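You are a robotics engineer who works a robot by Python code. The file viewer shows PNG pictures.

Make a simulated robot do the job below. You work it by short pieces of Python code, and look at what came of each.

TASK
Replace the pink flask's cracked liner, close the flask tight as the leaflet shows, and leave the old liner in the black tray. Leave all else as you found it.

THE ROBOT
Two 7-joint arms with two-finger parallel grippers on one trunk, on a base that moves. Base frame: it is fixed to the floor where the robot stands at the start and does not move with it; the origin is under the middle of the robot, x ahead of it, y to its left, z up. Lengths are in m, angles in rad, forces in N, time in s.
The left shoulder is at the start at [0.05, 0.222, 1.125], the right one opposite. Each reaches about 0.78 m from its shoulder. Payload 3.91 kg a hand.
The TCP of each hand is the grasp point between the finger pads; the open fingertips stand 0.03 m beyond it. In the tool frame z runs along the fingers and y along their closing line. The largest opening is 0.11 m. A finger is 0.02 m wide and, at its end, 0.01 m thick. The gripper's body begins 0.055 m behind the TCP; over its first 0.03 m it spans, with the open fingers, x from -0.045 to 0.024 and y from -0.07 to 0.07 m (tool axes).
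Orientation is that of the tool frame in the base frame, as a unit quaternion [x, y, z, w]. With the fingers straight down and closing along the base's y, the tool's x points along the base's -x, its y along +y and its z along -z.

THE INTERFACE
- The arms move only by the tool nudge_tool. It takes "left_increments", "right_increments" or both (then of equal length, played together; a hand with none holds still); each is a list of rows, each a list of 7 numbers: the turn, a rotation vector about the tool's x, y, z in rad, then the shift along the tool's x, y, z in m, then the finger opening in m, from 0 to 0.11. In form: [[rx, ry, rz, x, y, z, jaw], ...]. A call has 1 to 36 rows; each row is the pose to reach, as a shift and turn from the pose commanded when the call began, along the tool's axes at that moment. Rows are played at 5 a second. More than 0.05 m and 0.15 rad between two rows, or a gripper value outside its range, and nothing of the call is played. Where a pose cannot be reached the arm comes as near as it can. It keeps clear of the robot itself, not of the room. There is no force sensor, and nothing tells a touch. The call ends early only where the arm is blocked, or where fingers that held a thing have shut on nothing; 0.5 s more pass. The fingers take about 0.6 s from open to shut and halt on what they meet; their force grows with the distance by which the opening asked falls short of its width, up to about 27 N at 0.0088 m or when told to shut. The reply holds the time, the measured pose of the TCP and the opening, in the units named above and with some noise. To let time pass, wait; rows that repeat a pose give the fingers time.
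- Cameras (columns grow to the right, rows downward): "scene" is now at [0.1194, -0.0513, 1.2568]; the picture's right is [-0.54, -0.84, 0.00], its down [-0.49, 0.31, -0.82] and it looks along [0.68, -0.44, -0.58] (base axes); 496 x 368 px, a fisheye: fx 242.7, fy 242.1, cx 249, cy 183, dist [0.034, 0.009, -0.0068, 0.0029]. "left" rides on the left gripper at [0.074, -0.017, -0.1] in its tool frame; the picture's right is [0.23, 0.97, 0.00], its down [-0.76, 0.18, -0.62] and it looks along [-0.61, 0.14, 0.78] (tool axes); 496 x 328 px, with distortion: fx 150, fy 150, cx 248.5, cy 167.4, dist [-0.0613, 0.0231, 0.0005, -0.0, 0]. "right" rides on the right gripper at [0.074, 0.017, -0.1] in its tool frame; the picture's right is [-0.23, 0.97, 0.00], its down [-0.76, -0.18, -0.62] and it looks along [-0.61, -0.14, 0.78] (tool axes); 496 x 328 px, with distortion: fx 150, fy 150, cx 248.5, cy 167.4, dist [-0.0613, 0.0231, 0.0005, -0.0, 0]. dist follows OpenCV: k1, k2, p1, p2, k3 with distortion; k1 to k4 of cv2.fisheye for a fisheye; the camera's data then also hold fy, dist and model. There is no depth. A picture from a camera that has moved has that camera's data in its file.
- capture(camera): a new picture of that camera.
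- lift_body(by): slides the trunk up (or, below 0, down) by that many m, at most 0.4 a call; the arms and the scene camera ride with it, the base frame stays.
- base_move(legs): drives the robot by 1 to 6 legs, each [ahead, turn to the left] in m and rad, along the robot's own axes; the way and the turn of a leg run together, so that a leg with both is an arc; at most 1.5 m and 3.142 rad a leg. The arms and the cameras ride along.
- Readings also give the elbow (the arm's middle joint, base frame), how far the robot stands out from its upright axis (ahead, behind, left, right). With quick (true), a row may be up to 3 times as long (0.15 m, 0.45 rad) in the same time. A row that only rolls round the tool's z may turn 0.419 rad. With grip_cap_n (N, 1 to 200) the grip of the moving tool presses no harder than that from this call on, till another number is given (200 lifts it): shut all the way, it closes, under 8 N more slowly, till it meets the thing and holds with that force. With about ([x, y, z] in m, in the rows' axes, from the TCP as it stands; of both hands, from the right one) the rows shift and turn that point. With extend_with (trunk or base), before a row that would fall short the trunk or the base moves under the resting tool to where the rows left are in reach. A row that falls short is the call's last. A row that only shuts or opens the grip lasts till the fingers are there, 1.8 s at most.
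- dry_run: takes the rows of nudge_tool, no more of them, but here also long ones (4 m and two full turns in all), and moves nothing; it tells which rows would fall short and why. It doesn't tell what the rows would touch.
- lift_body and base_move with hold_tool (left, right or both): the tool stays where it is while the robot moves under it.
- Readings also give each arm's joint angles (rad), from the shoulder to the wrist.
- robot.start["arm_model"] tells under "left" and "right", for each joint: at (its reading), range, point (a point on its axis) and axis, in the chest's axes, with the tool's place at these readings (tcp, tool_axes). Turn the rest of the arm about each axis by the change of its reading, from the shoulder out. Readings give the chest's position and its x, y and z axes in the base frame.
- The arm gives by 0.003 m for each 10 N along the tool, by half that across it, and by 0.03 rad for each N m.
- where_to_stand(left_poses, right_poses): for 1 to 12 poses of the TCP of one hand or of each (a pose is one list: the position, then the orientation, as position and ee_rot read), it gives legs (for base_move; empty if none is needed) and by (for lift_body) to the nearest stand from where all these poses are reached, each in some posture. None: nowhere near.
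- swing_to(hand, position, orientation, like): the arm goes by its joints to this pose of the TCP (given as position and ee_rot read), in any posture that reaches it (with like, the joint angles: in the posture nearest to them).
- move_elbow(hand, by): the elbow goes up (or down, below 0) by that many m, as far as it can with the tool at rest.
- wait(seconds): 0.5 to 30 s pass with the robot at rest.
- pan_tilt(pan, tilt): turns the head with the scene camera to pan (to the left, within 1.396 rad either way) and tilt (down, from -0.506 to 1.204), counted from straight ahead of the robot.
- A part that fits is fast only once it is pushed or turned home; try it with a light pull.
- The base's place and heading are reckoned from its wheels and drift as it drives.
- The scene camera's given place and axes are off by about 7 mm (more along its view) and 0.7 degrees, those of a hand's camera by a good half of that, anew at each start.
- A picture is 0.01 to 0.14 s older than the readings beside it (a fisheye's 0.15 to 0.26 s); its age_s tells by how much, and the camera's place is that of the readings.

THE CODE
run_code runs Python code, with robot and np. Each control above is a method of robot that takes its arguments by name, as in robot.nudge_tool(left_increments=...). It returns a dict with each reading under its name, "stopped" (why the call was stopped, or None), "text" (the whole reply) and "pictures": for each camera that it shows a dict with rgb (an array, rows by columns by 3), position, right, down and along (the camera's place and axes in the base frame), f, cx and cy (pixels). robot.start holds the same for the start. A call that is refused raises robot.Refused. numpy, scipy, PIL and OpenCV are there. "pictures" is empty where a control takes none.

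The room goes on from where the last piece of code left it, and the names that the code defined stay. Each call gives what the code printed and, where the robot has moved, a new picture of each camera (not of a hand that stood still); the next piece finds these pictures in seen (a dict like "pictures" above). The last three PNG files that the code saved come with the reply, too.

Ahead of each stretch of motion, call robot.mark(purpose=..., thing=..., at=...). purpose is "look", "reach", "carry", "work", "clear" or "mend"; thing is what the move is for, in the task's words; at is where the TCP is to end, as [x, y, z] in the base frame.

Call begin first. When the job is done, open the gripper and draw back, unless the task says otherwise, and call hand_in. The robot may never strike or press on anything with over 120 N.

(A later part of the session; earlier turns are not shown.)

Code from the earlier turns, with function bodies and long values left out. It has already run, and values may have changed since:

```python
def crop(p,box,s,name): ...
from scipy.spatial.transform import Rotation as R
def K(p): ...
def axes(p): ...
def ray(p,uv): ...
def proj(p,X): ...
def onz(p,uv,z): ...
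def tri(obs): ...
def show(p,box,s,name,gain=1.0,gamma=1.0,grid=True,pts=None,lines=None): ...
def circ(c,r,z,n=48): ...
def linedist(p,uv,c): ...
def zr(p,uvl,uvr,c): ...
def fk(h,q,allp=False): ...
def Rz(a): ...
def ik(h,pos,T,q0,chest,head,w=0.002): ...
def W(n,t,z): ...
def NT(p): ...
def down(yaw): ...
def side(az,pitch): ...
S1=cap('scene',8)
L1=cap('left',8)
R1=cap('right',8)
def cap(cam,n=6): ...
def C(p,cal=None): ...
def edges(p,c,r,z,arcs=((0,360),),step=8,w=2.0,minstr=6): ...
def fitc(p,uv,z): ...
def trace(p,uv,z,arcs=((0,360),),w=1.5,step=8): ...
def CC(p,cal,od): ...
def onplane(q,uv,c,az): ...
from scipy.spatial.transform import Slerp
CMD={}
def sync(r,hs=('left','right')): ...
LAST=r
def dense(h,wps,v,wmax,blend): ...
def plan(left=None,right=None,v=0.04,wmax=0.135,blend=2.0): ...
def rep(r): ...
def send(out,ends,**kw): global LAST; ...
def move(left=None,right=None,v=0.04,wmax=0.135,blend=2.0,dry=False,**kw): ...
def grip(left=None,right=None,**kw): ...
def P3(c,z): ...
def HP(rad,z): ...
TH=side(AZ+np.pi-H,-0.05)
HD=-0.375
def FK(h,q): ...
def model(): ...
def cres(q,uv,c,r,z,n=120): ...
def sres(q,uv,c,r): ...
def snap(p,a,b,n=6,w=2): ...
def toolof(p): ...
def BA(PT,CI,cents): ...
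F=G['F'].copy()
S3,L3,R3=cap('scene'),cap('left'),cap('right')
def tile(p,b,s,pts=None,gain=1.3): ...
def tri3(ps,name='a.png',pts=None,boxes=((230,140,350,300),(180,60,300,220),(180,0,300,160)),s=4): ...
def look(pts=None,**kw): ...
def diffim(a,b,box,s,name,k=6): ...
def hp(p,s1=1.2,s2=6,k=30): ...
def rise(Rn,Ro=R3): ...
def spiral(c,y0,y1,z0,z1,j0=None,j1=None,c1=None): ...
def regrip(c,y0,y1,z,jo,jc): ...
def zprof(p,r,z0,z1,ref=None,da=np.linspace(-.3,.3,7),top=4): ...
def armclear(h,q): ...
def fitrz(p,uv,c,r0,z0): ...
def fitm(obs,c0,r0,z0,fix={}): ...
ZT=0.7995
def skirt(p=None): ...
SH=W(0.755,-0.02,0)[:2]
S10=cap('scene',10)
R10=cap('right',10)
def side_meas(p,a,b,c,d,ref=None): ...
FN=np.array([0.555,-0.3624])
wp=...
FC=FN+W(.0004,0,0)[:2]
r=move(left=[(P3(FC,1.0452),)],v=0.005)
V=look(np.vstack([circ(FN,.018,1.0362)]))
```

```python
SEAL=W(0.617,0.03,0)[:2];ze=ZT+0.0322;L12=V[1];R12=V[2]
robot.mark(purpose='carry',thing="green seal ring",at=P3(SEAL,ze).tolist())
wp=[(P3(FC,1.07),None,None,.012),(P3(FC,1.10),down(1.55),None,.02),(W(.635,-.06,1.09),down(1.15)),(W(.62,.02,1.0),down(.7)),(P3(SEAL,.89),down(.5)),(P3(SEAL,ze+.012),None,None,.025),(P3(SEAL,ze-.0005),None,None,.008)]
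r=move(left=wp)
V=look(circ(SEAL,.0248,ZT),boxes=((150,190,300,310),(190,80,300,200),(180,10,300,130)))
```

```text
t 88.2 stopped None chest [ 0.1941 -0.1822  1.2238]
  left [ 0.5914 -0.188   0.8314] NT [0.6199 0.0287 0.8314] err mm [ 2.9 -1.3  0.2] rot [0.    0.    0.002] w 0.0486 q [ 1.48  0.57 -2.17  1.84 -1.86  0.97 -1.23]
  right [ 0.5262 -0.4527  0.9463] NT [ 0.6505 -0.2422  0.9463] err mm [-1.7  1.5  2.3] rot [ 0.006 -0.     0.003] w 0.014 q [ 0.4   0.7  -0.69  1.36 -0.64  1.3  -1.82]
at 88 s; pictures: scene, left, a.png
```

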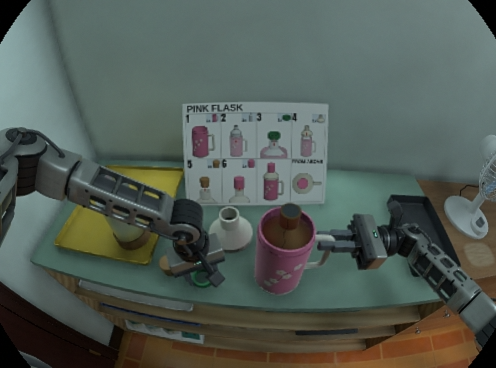

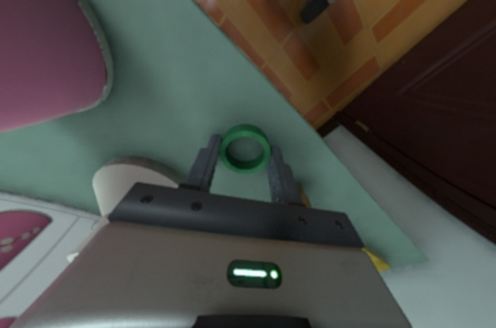

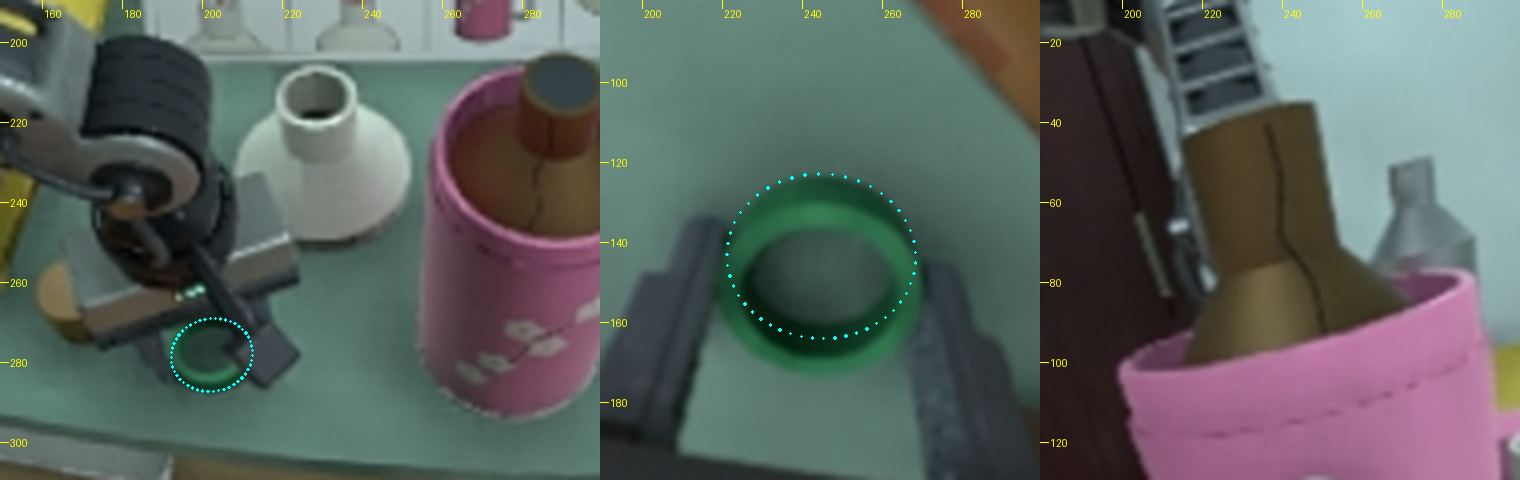

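```python
SEALPOSE=[CMD['left'][0].copy(),CMD['left'][1].copy()];SEALMEAS=np.array(r['left_position']);R13=V[2];S13=V[0]
robot.mark(purpose='clear',thing="green seal ring",at=P3(SEAL,.90).tolist())
grip(left=0.068)
FC=FN-W(.0005,0,0)[:2]
robot.mark(purpose='reach',thing="cracked liner",at=P3(FN,1.038).tolist())
wp=[(P3(SEAL,.92),),(W(.62,.015,1.04),),(W(.638,-.09,1.10),down(.3)),(P3(FC,1.095),down(.2),.064),(P3(FC,1.0385),down(.2),.058,.02)]
r=move(left=wp)
V=look(np.vstack([circ(FN,.018,1.0362),circ(FN,.0533,.9904)]))
```

```text
t 88.7 stopped None chest [ 0.1942 -0.1823  1.2237]
  left [ 0.5903 -0.187   0.8323] NT [0.6185 0.0292 0.8323] err mm [ 1.5 -0.8  1.1] rot [0.    0.    0.002] w 0.0684 q [ 1.48  0.57 -2.17  1.84 -1.86  0.97 -1.24]
  right [ 0.5262 -0.4528  0.9463] NT [ 0.6505 -0.2423  0.9463] err mm [-1.6  1.4  2.3] rot [ 0.007 -0.001  0.002] w 0.014 q [ 0.4   0.7  -0.69  1.36 -0.64  1.3  -1.82]
t 92.3 stopped None chest [ 0.1942 -0.1823  1.2246]
  left [ 0.554  -0.3611  1.0393] NT [ 0.6448 -0.1467  1.0393] err mm [-0.9  0.9  0.8] rot [ 0.002 -0.001 -0.   ] w 0.0575 q [ 1.82  0.13 -1.84  1.61 -1.33  1.34 -1.5 ]
  right [ 0.5262 -0.4529  0.9463] NT [ 0.6506 -0.2424  0.9463] err mm [-1.6  1.3  2.3] rot [ 0.007 -0.001  0.002] w 0.014 q [ 0.4   0.7  -0.69  1.36 -0.64  1.3  -1.82]
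at 92 s; pictures: scene, left, a.png
```

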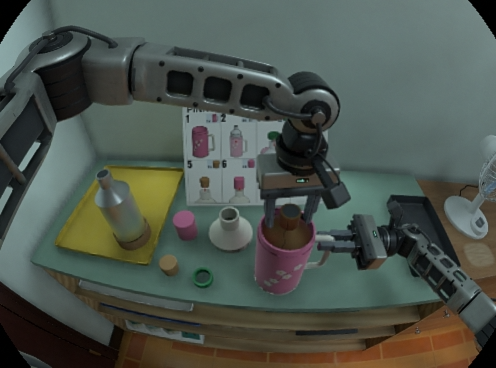

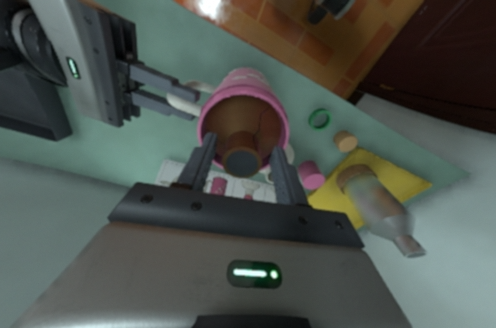

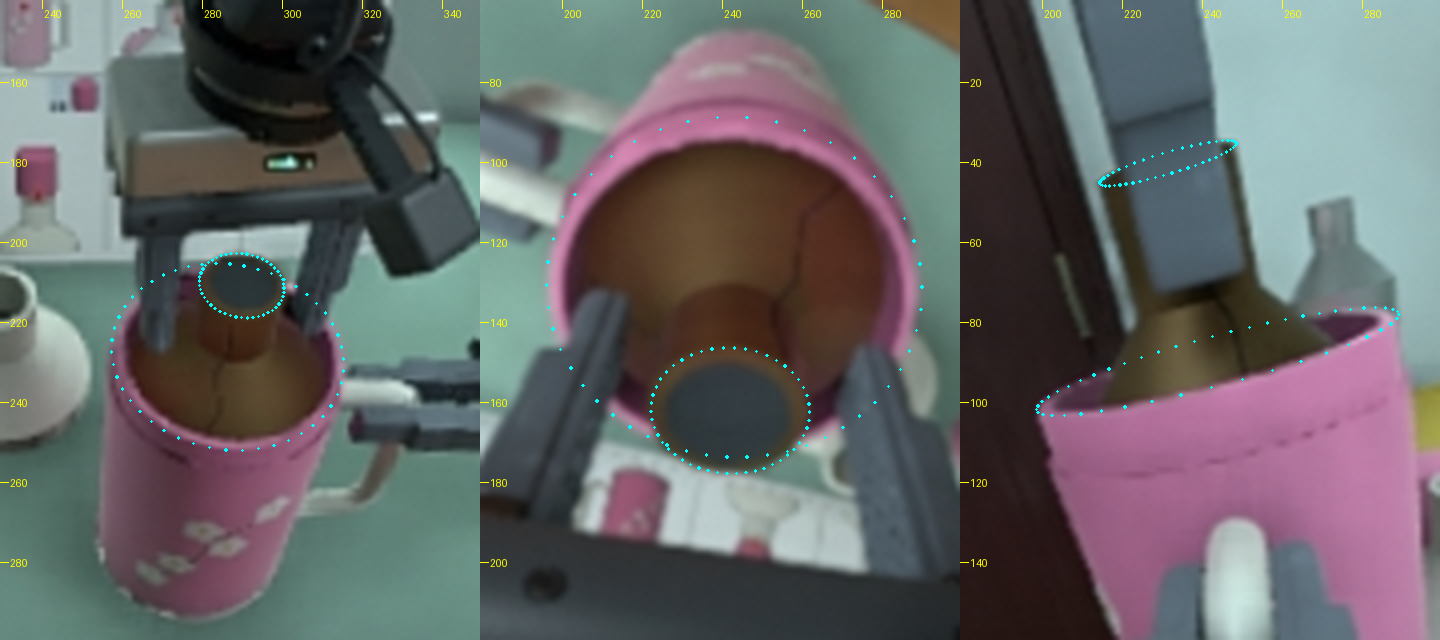

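```python
r=grip(left=0.015,grip_cap_n=18);OLDZ=r['left_position'][2];L14=cap('left')
robot.mark(purpose='work',thing="cracked liner",at=P3(FN,1.255).tolist())
r=move(left=[(P3(FN,1.055),)],v=0.006)
V=look(np.vstack([circ(FN,.018,1.0362),circ(FN,.0533,.9904)]))
print(zprof(V[2],.0175,1.03,1.06))
```

```text
t 93.5 stopped None chest [ 0.1942 -0.1823  1.2246]
  left [ 0.5541 -0.3615  1.0398] NT [ 0.6451 -0.147   1.0398] err mm [-0.7  0.5  1.3] rot [ 0.001 -0.004 -0.   ] w 0.0355 q [ 1.82  0.13 -1.84  1.61 -1.33  1.34 -1.5 ]
  right [ 0.5263 -0.4528  0.9464] NT [ 0.6506 -0.2423  0.9464] err mm [-1.5  1.5  2.4] rot [ 0.007 -0.001  0.002] w 0.014 q [ 0.4   0.7  -0.69  1.36 -0.64  1.3  -1.82]
t 94.7 stopped None chest [ 0.1943 -0.1824  1.2246]
  left [ 0.5548 -0.3627  1.055 ] NT [ 0.6461 -0.1479  1.055 ] err mm [-0.1 -0.4  0. ] rot [ 0.001 -0.004 -0.   ] w 0.0355 q [ 1.84  0.13 -1.81  1.61 -1.31  1.36 -1.51]
  right [ 0.5272 -0.4549  0.9452] NT [ 0.6522 -0.2439  0.9452] err mm [ 0.  -0.2  1.2] rot [0.008 0.    0.001] w 0.014 q [ 0.4   0.7  -0.69  1.36 -0.64  1.3  -1.82]
[(1.0561, 11), (1.0583, 21)]
at 95 s; pictures: scene, left, a.png
```

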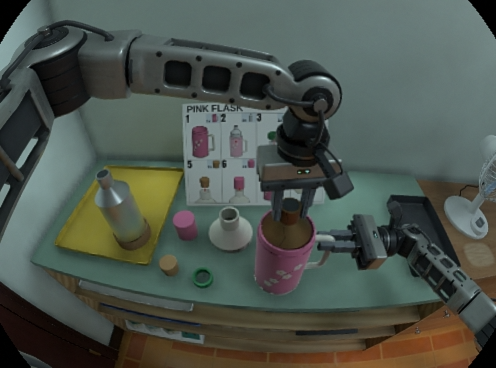

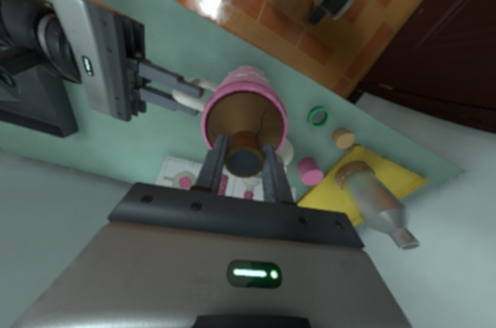

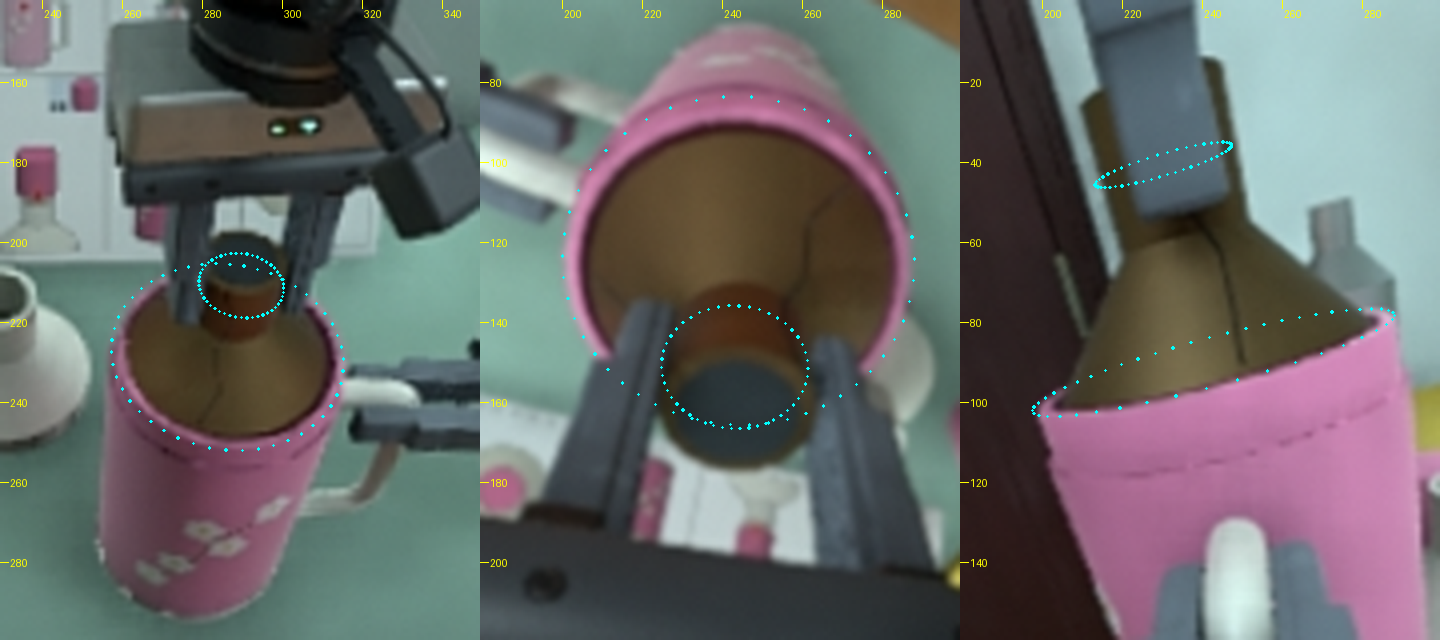

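```python
r=move(left=[(P3(FN,1.255),)],v=0.025)
V=look(np.vstack([circ(FN,.0455,1.018),circ(FN,.0455,1.19)]),boxes=((235,70,355,280),(190,60,300,210),(170,0,300,130)),s=4)
ch=np.array(LAST['chest position']);q=np.array(LAST['right_joint angles'])
for az in (1.6,1.2,0.8):
    q1,e=ik('right',P3(FN,1.115),side(az,0),q,ch,HD);print(az,q1.round(2),e)
for T,n_ in((down(np.pi),.752),(down(np.pi),.765),(down(0),.77)):
    q2,e=ik('right',W(n_,-.594,.856),T,np.array([1.3,1,-1.8,1,-1.5,1.2,0 if T[0,0]>0 else -2.8]),ch,HD);print(q2.round(2),e)
for o in [[(C(S1),(459.5,265.5)),(C(R1),(205.3,141))],[(C(S1),(388.5,194.5)),(C(R1),(265.7,188)),(C(L1),(118,163))],[(C(S1),(426.5,196.5)),(C(R1),(230.5,194.5))]]:
    X,e=tri(o);print('tray',NT(X),e)
def rect(n0,n1,t0,t1,z): return np.vstack([np.linspace(W(*a,z),W(*b,z),12) for a,b in(((n0,t0),(n1,t0)),((n1,t0),(n1,t1)),((n1,t1),(n0,t1)),((n0,t1),(n0,t0)))])
tri3((S1,R1),'b.png',pts=rect(.632,.912,-.674,-.512,.836),boxes=((378,185,468,285),(195,110,285,210)),s=8)
```

```text
t 97.1 stopped None chest [ 0.1943 -0.1824  1.2245]
  left [ 0.5526 -0.3644  1.2531] NT [ 0.6447 -0.1502  1.2531] err mm [-1.6 -2.7 -1.9] rot [ 0.001 -0.004 -0.002] w 0.0355 q [ 2.13  0.09 -1.57  1.32 -1.04  1.75 -1.64]
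  right [ 0.5272 -0.455   0.9452] NT [ 0.6522 -0.244   0.9452] err mm [ 0.1 -0.3  1.2] rot [0.008 0.    0.001] w 0.014 q [ 0.4   0.7  -0.69  1.36 -0.64  1.3  -1.82]
1.6 [ 0.67  0.75 -0.78  1.88 -0.79  0.85 -1.24] 3.126156853930079e-05
1.2 [ 0.87  1.   -1.19  2.18 -0.59  0.12 -1.4 ] 9.186984649194345e-05
0.8 [ 0.6   0.88 -1.02  2.39 -0.17 -0.5  -2.04] 7.70259165499653e-05
[ 1.27  0.83 -1.73  0.72 -1.42  1.16 -0.14] 2.576975703509461e-05
[ 1.26  0.75 -1.71  0.58 -1.4   1.19 -0.21] 4.9938228376758404e-05
[ 1.31  0.9  -1.77  0.98 -1.57  1.11 -2.98] 0.04473999020368166
tray [ 0.6331 -0.6691  0.8411] [array([-0. , -0.2]), array([-0.1, -0.2])]
tray [ 0.908  -0.5162  0.8359] [array([0.5, 0.5]), array([ 0.1, -0.1]), array([0.4, 0.6])]
tray [ 0.9108 -0.6756  0.8359] [array([ 0. , -0.1]), array([-0. , -0.1])]
at 97 s; pictures: scene, left, a.png, b.png
```

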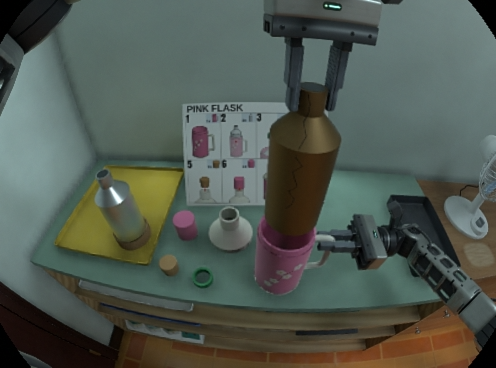

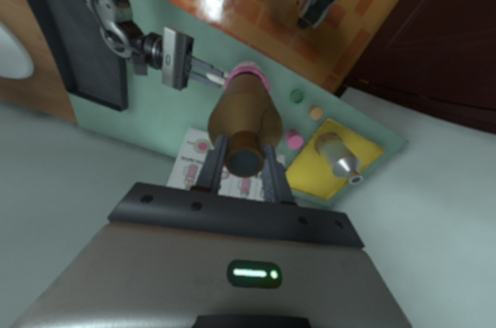

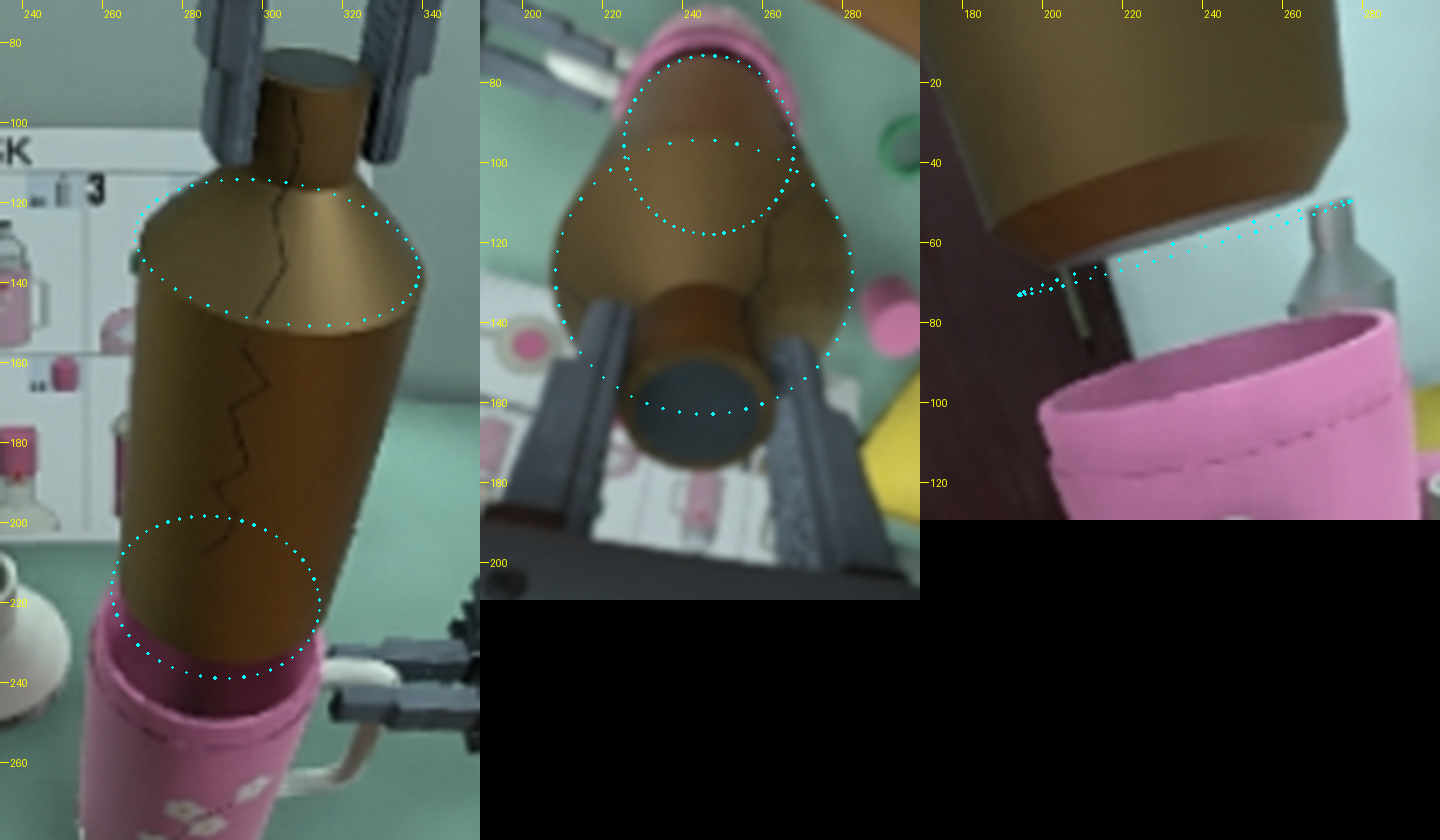

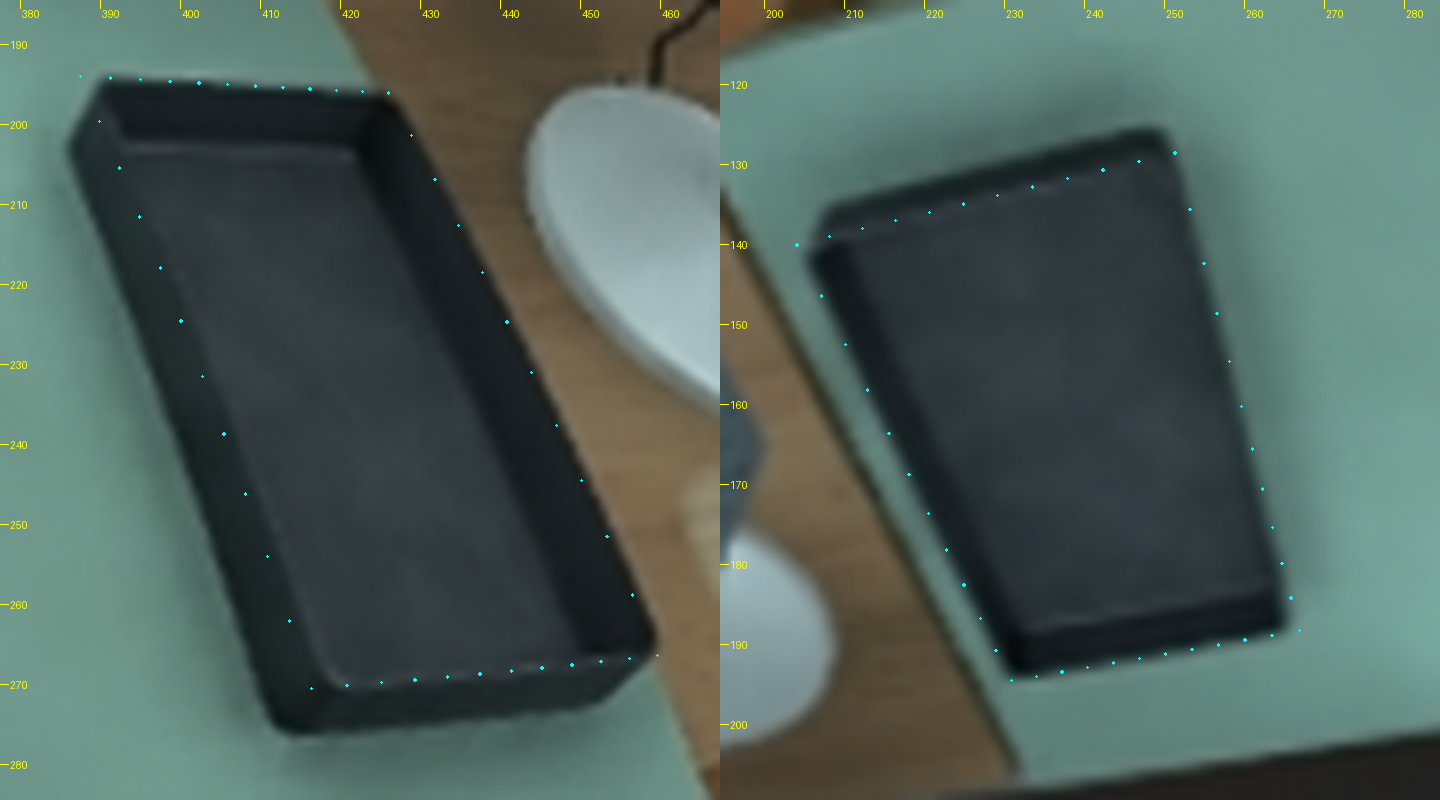

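```python
R15=V[2];S15=V[0]
HOLD=[CMD['right'][0].copy(),CMD['right'][1].copy()];HOLDQ=np.array(r['right_joint angles'])
print('liner in right view',side_meas(R15,(176,25),(186,53),(273,5),(276,27)),zprof(R15,.036,1.01,1.03))
OL=W(.6447,-.1497,0)[:2];TG=side(1.5,0)
pg=P3(OL,1.118)-0.012*TG[:,2]
robot.mark(purpose='clear',thing="pink flask's handle",at=(HOLD[0]+[0,0,.03]).tolist())
grip(right=0.045)
robot.mark(purpose='reach',thing="cracked liner",at=pg.tolist())
wp=[(HOLD[0]+[0,0,.05]-.012*TH[:,2],None,.08),(pg-.095*TG[:,2]-[0,0,.015],TG,.11),(pg-.06*TG[:,2],None,None,.03),(pg,None,None,.02)]
pa=move(right=wp,dry=True)
r=move(right=wp)
V=look(np.vstack([circ(OL,.046,1.118)]),boxes=((245,90,375,280),(180,60,300,210),(170,60,330,220)),s=3.6)
```

```text
liner in right view (np.float64(-0.003), np.float64(0.0468)) [(1.019, 61), (1.0221, 38)]
t 97.7 stopped None chest [ 0.1945 -0.1826  1.2244]
  left [ 0.553  -0.3646  1.2528] NT [ 0.6451 -0.1503  1.2528] err mm [-1.1 -2.8 -2.2] rot [ 0.001 -0.004 -0.   ] w 0.0355 q [ 2.13  0.09 -1.57  1.32 -1.04  1.75 -1.64]
  right [ 0.5267 -0.4538  0.9446] NT [ 0.6514 -0.2431  0.9446] err mm [-0.8  0.7  0.6] rot [-0.002  0.001  0.002] w 0.0447 q [ 0.4   0.7  -0.69  1.36 -0.65  1.3  -1.82]
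11 rows every row is in reach
t 100.2 stopped None chest [ 0.1945 -0.1828  1.2248]
  left [ 0.553  -0.3646  1.2527] NT [ 0.6451 -0.1503  1.2527] err mm [-1.1 -2.8 -2.3] rot [ 0.001 -0.004 -0.   ] w 0.0355 q [ 2.13  0.09 -1.57  1.32 -1.04  1.74 -1.64]
  right [ 0.5457 -0.3736  1.1193] NT [ 0.6414 -0.1613  1.1193] err mm [-2.5  0.4  1.3] rot [ 0.003 -0.003 -0.001] w 0.1094 q [ 0.63  0.84 -0.76  1.98 -0.79  0.72 -1.23]
at 100 s; pictures: scene, right, a.png
```

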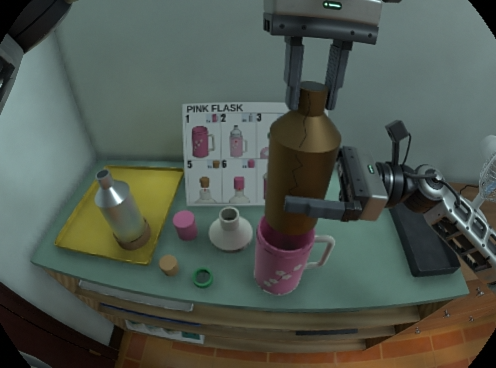

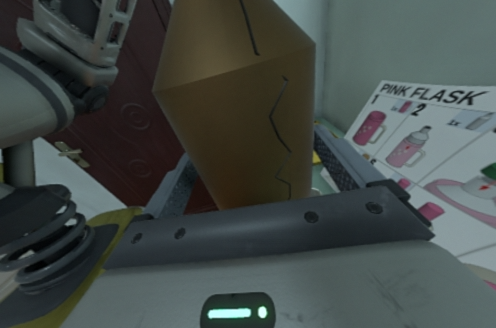

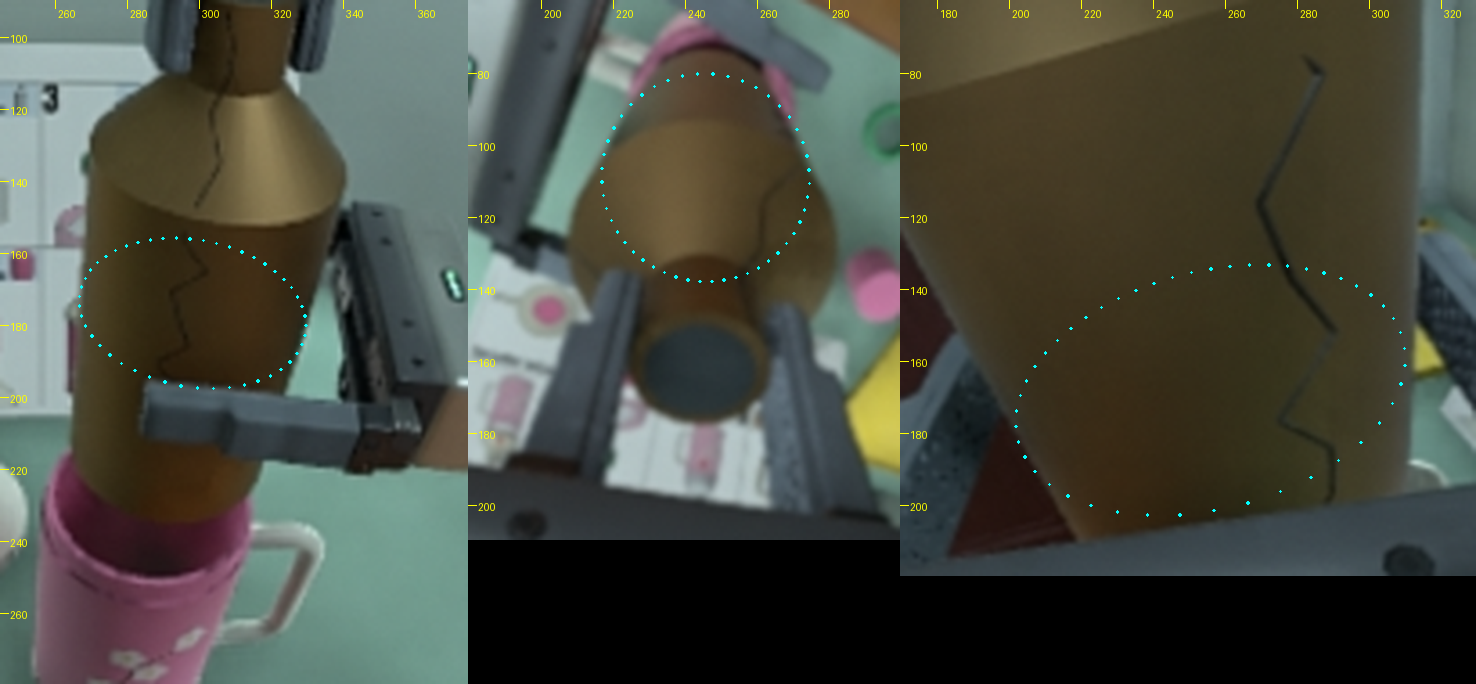

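```python
pg2=pg+W(.002,0,0)
r=move(right=[(pg2,None,.103)],blend=0.0)
r=grip(right=0.07,grip_cap_n=22)
assert 0.085<r['right_width']<0.098
RG=cap('right');RGPOS=np.array(r['right_position'])
robot.mark(purpose='clear',thing="cracked liner",at=P3(FN,1.30).tolist())
r=grip(left=0.064)
NEW=W(0.7158,0.2549,0)[:2];TRAY=W(.753,-.5945,0)[:2]
sl=Slerp([0,1],R.from_matrix([TG,down(np.pi)]));Tm=lambda s:sl(s).as_matrix()
wr=[(pg2+[0,0,1e-4],None,None,1e-4/2.0),(W(.65,-.27,1.125),Tm(.12)),(W(.69,-.44,1.07),Tm(.55)),(W(.74,-.57,.98),Tm(.92)),(P3(TRAY,.92),Tm(1))]
wl=[(P3(FN,1.30),None,None,.03),(W(.665,-.05,1.29),down(.3)),(W(.705,.2,1.17),down(.6)),(P3(NEW,1.12),down(.7)),(P3(NEW,1.085),down(.7),None,.02)]
pa=move(left=wl,right=wr,dry=True)
for i in range(7): print(NT(pa['left'][i][0]),NT(pa['right'][i][0]))
```

```text
t 100.9 stopped None chest [ 0.1945 -0.1828  1.2248]
  left [ 0.553  -0.3646  1.2527] NT [ 0.6451 -0.1503  1.2527] err mm [-1.1 -2.8 -2.3] rot [ 0.001 -0.004 -0.   ] w 0.0355 q [ 2.13  0.09 -1.57  1.32 -1.04  1.74 -1.64]
  right [ 0.5499 -0.3734  1.1193] NT [ 0.6452 -0.1596  1.1193] err mm [-0.6  2.   1.3] rot [ 0.001 -0.001 -0.001] w 0.1032 q [ 0.63  0.84 -0.76  1.97 -0.79  0.72 -1.23]
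t 101.7 stopped None chest [ 0.1945 -0.1828  1.2248]
  left [ 0.5531 -0.3646  1.2527] NT [ 0.6452 -0.1503  1.2527] err mm [-1.  -2.7 -2.3] rot [ 0.001 -0.004 -0.   ] w 0.0355 q [ 2.13  0.09 -1.57  1.32 -1.04  1.74 -1.64]
  right [ 0.5503 -0.3737  1.1191] NT [ 0.6457 -0.1598  1.1191] err mm [-0.1  1.9  1.1] rot [ 0.003 -0.003 -0.001] w 0.0911 q [ 0.63  0.84 -0.76  1.97 -0.79  0.72 -1.23]
t 102.3 stopped None chest [ 0.1945 -0.1828  1.2248]
  left [ 0.5529 -0.3655  1.2546] NT [ 0.6453 -0.1512  1.2546] err mm [-0.9 -3.6 -0.4] rot [ 0.001 -0.004 -0.   ] w 0.0643 q [ 2.13  0.09 -1.57  1.32 -1.04  1.75 -1.64]
  right [ 0.5489 -0.373   1.1187] NT [ 0.6442 -0.1596  1.1187] err mm [-1.7  2.1  0.7] rot [ 0.001 -0.001 -0.001] w 0.0911 q [ 0.63  0.84 -0.76  1.97 -0.79  0.72 -1.23]
21 rows every row is in reach
[ 0.6462 -0.1475  1.261 ] [ 0.6459 -0.1617  1.118 ]
[ 0.6462 -0.1475  1.278 ] [ 0.6459 -0.1617  1.118 ]
[ 0.6479 -0.1388  1.2936] [ 0.6462 -0.1709  1.1187]
[ 0.6523 -0.1159  1.2968] [ 0.6473 -0.1988  1.1205]
[ 0.6581 -0.0858  1.2937] [ 0.6488 -0.2374  1.1228]
[ 0.6636 -0.0562  1.2888] [ 0.6518 -0.2717  1.1216]
[ 0.6685 -0.0278  1.2792] [ 0.657  -0.2996  1.1154]
at 102 s; pictures: scene, right, left
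```

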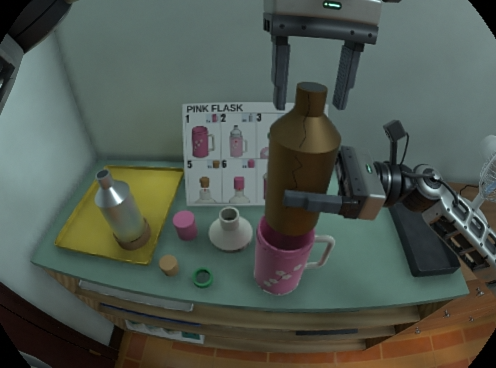

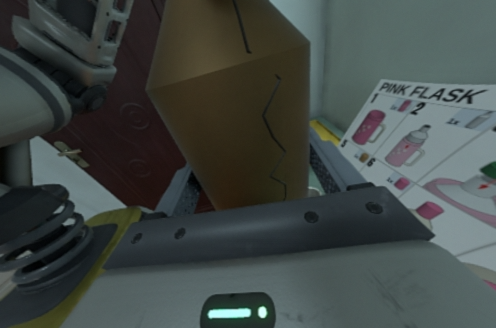

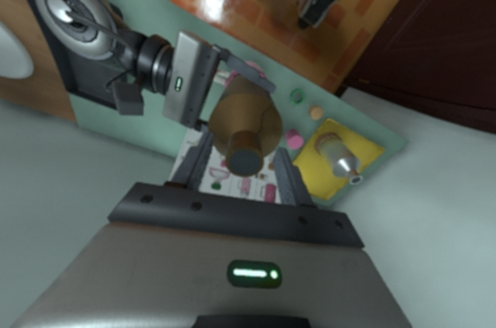

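```python
robot.mark(purpose='carry',thing="old liner to the black tray",at=P3(TRAY,.86).tolist())
wr[0]=(pg2+[0,0,1e-4],None,None,1e-4/2.5)
r=move(left=wl,right=wr)
V=look(np.vstack([rect(.632,.91,-.673,-.516,.836),circ(NEW,.018,1.0326)]),boxes=((360,130,490,290),(190,60,300,210),(170,60,330,220)),s=3.6)
show(V[2],(0,0,496,328),2.6,'b.png',1.5,pts=proj(C(V[2]),rect(.632,.91,-.673,-.516,.836)))
```

```text
t 107.2 stopped None chest [ 0.1946 -0.183   1.225 ]
  left [ 0.7604 -0.0087  1.0834] NT [0.7163 0.2554 1.0834] err mm [ 0.5  0.5 -1.6] rot [ 0.001  0.003 -0.002] w 0.0643 q [ 1.93  1.1  -1.9   1.58 -1.41  1.56 -1.96]
  right [ 0.4997 -0.8171  0.9201] NT [ 0.752  -0.5932  0.9201] err mm [-1.   1.3  0.1] rot [0.002 0.    0.002] w 0.091 q [ 1.08  0.89 -1.03  0.91 -1.89  1.5  -0.08]
at 107 s; pictures: scene, right, left, a.png, b.png
```

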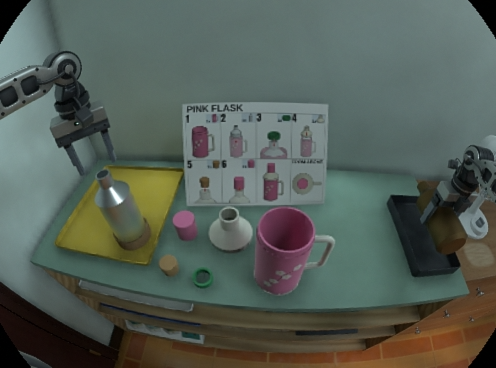

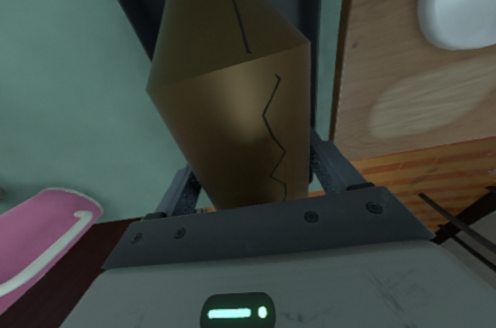

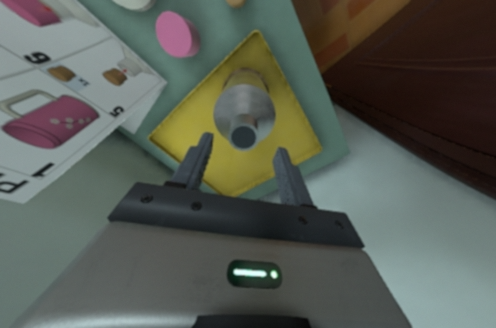

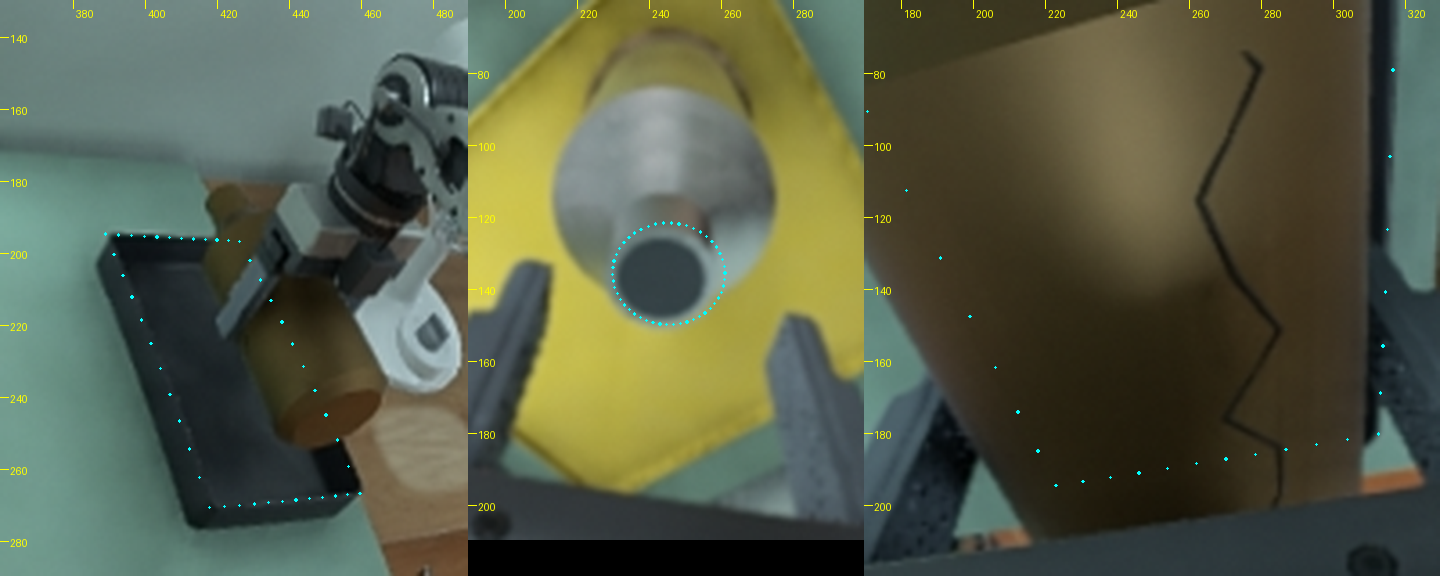

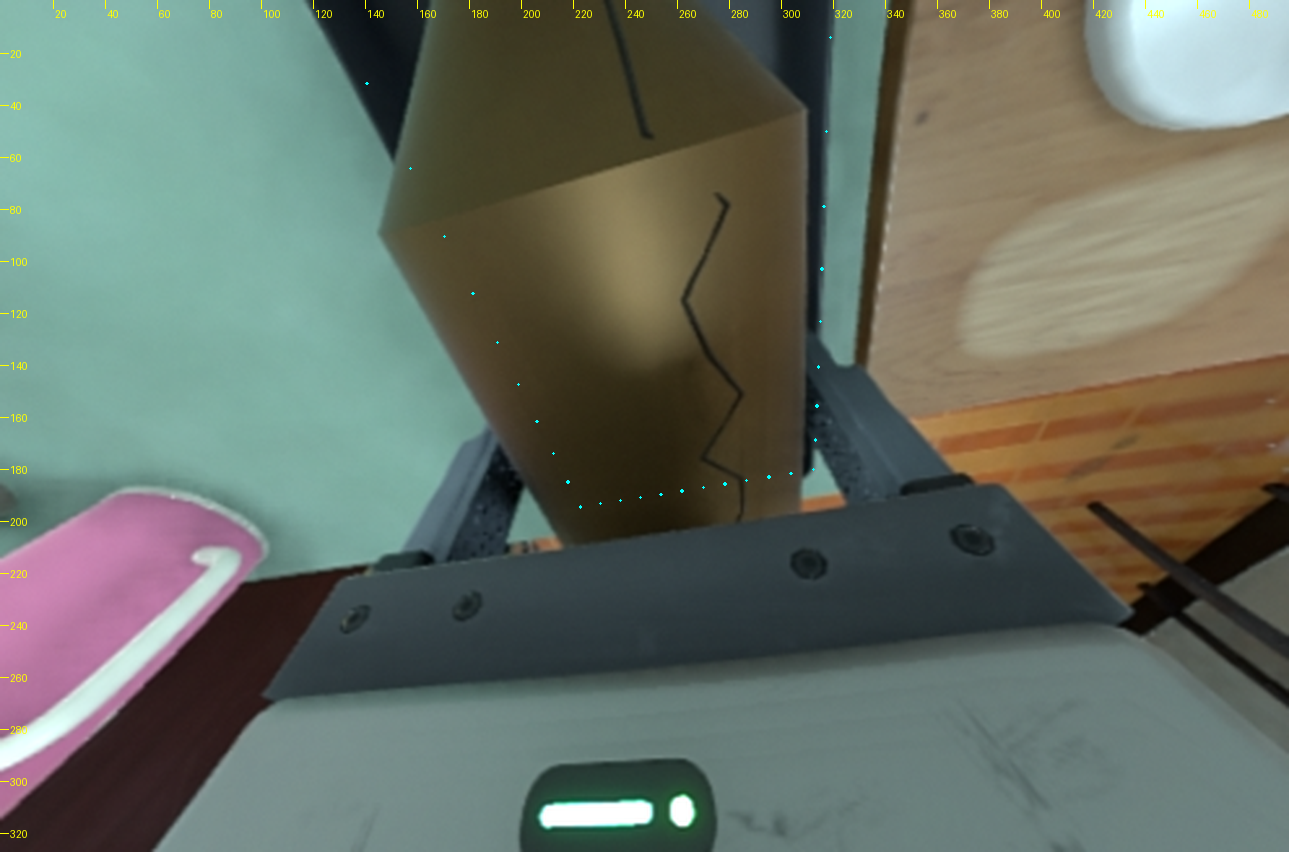

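```python
S16,L16=V[0],V[1]
e=trace(L16,[(231.2,137),(255.5,137),(243.3,125.5),(243.3,148.3)],1.0326,w=1);c,rr=fitc(L16,e,1.0326);print(NT(P3(c,0)),rr)
e=trace(L16,[(212.7,113),(275,114),(244,83.5),(220,133),(268,133)],.969,((-120,120),),w=1);c2,rr=fitc(L16,e,.969);print(NT(P3(c2,0)),rr)
print(NT(toolof(L16)[0]))
NEW=c;NC=CMD['left'][0][:2]+(c-toolof(L16)[0][:2])
r=move(left=[(P3(NC,1.036),None,.056)],right=[(P3(TRAY,.873),None,None,.02),(P3(TRAY,.8575),None,None,.006)])
V=look(np.vstack([rect(.632,.91,-.673,-.516,.836),circ(NEW,.018,1.0326)]),boxes=((360,130,490,290),(190,60,300,210),(170,60,330,220)),s=3.6)
```

```text
[0.7186 0.2545 0.    ] 0.014248978845505526
[0.719  0.2547 0.    ] 0.04639492683774078
[0.7174 0.2554 1.0848]
t 109.0 stopped None chest [ 0.1945 -0.1827  1.2251]
  left [ 0.7622 -0.0094  1.0348] NT [0.7182 0.2554 1.0348] err mm [ 1.3  1.4 -1.2] rot [ 0.001  0.003 -0.002] w 0.0578 q [ 1.83  1.09 -1.92  1.58 -1.45  1.45 -1.96]
  right [ 0.5016 -0.8172  0.8599] NT [ 0.7538 -0.5926  0.8599] err mm [0.8 1.9 2.4] rot [ 0.002 -0.002  0.002] w 0.091 q [ 1.01  0.8  -1.04  0.74 -1.9   1.36 -0.15]
at 109 s; pictures: scene, right, left, a.png
```

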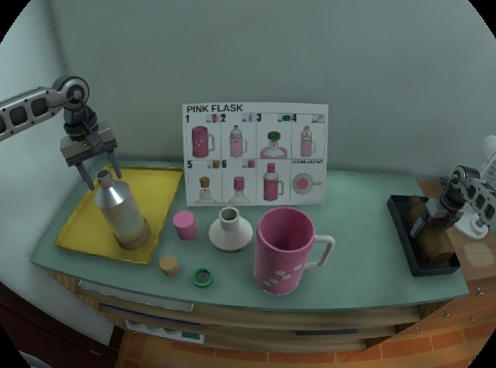

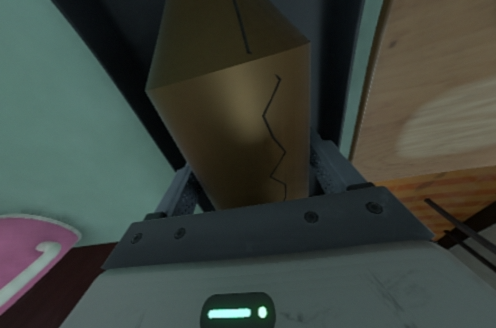

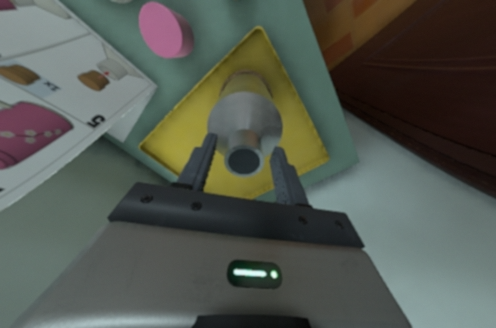

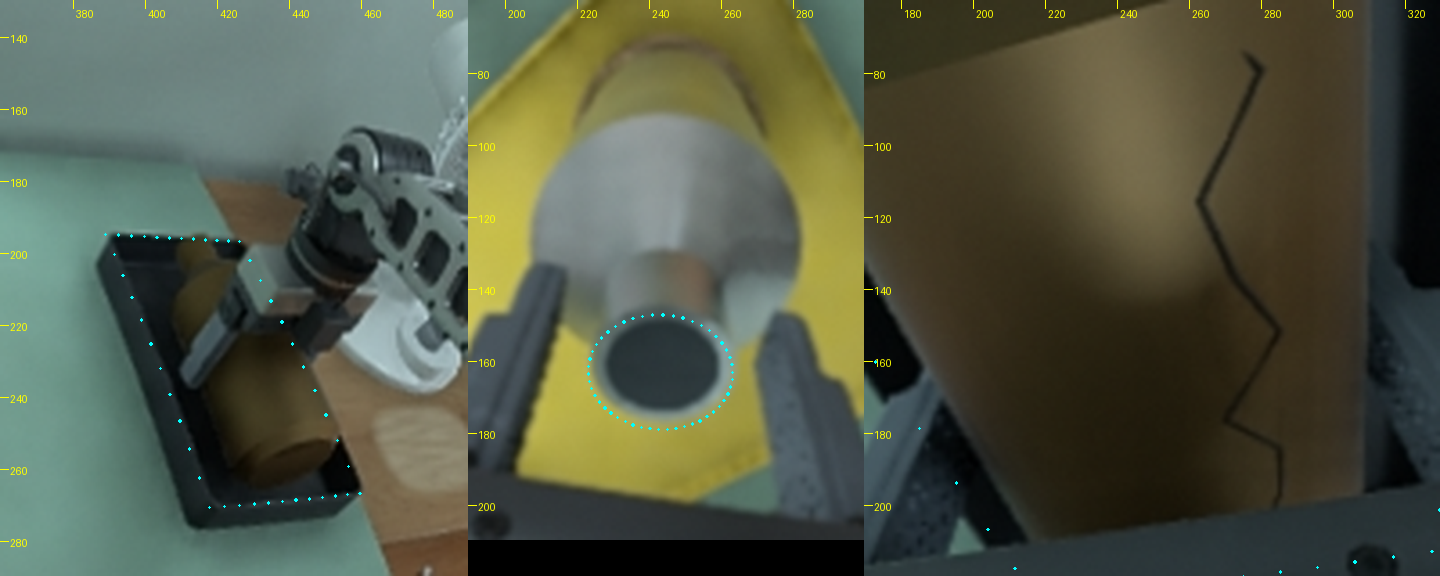

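```python
robot.mark(purpose='clear',thing="old liner in the black tray",at=P3(TRAY,.95).tolist())
r=grip(left=0.015,right=0.11);NEWZ=r['left_position'][2];L17=cap('left')
robot.mark(purpose='carry',thing="new liner",at=P3(FN,1.04).tolist())
r=move(left=[(P3(NC,1.105),)],right=[(P3(TRAY,.945),)],v=0.022)
V=look(boxes=((70,110,200,270),(190,50,300,210),(170,40,330,200)),s=3.6)
```

```text
t 110.1 stopped None chest [ 0.1944 -0.1827  1.225 ]
  left [ 0.7617 -0.0105  1.0348] NT [0.7181 0.2542 1.0348] err mm [ 1.2  0.2 -1.2] rot [-0.     0.004 -0.002] w 0.0356 q [ 1.83  1.09 -1.92  1.58 -1.45  1.45 -1.96]
  right [ 0.4989 -0.8171  0.8579] NT [ 0.7512 -0.5935  0.8579] err mm [-1.8  1.   0.4] rot [ 0.002 -0.002  0.002] w 0.1096 q [ 1.    0.8  -1.04  0.74 -1.9   1.35 -0.15]
t 111.8 stopped None chest [ 0.1943 -0.1826  1.225 ]
  left [ 0.7618 -0.0104  1.1055] NT [0.7182 0.2543 1.1055] err mm [1.2 0.4 0.5] rot [-0.     0.004 -0.002] w 0.0356 q [ 1.96  1.08 -1.88  1.55 -1.39  1.61 -1.97]
  right [ 0.4997 -0.8186  0.9444] NT [ 0.7525 -0.5946  0.9444] err mm [-0.5 -0.1 -0.6] rot [ 0.002 -0.002  0.002] w 0.1096 q [ 1.12  0.91 -1.03  0.94 -1.89  1.54 -0.07]
at 112 s; pictures: scene, right, left, a.png
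```

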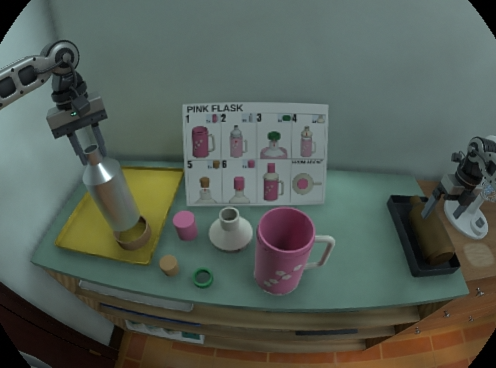

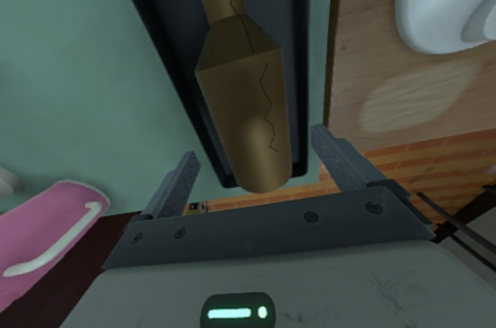

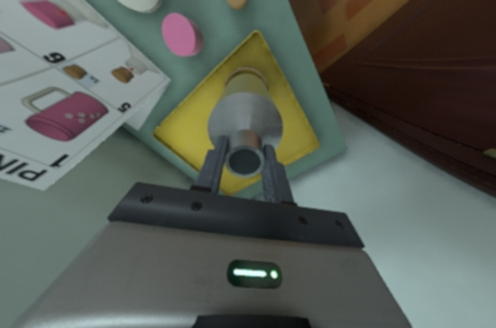

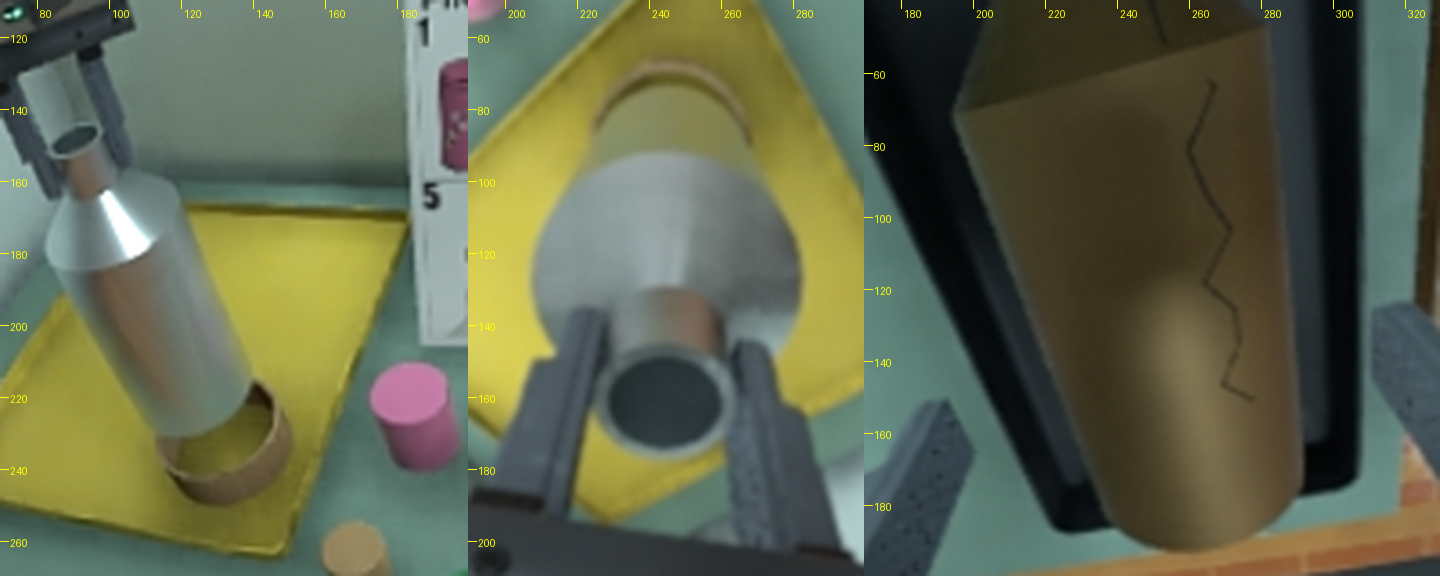

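```python
S18=cap('scene',8)
for nm,a,b in [('left side',(255.5,245),(254,270)),('right side',(309,250),(305,260)),('rim far',(278,206.5),(292,207.3)),('base',(270,293.5),(286,293.5)),('handle top',(320,234),(328,234.5)),('handle out',(333,246),(326,260))]:
    print(nm,(snap(S18,a,b,10)-snap(S13,a,b,10)).mean(0))
sl=Slerp([0,1],R.from_matrix([down(np.pi),TH]));Tm=lambda s:sl(s).as_matrix()
HG=HOLD[0]+[0,0,.0015]
wr=[(W(.725,-.49,1.0),Tm(.27),.09),(W(.68,-.36,.995),Tm(.68),.06),(HG-.055*TH[:,2]+[0,0,.01],Tm(.97),.05),(HG,TH,.036,.02)]
wl=[(W(.71,.21,1.19),down(.6)),(W(.685,.07,1.25),down(.4)),(W(.66,-.07,1.26),down(.25)),(P3(FN+W(.001,.0015,0)[:2],1.245),down(.2),None,.025)]
pa=move(left=wl,right=wr,dry=True)
q=np.array(LAST['right_joint angles']);ax=np.linspace(W(.655,-.594,.85),W(.885,-.594,.85),20)
for p,T in pa['right']:
    q,e=ik('right',p,T,q,ch,HD);pts=fk('right',q,True)[2]@Rz(HD).T+ch
    seg=np.vstack([np.linspace(pts[3],pts[5],15),np.linspace(pts[5],p,10)])
    print(round(np.linalg.norm(seg[:,None]-ax[None],axis=2).min(),3),end=' ')
```

```text
left side [-0.2396 -0.0144]
right side [-0.2693 -0.1077]
rim far [-0.0896  1.5674]
base [0.   1.03]
handle top [-0.0468  0.7485]
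handle out [-0.8855 -0.4427]
21 rows every row is in reach
0.098 0.11 0.128 0.149 0.17 0.187 0.2 0.212 0.225 0.233 0.235 0.23 0.215 0.193 0.173 0.157 0.15 0.156 0.168 0.177 0.181
at 112 s; pictures: scene
```

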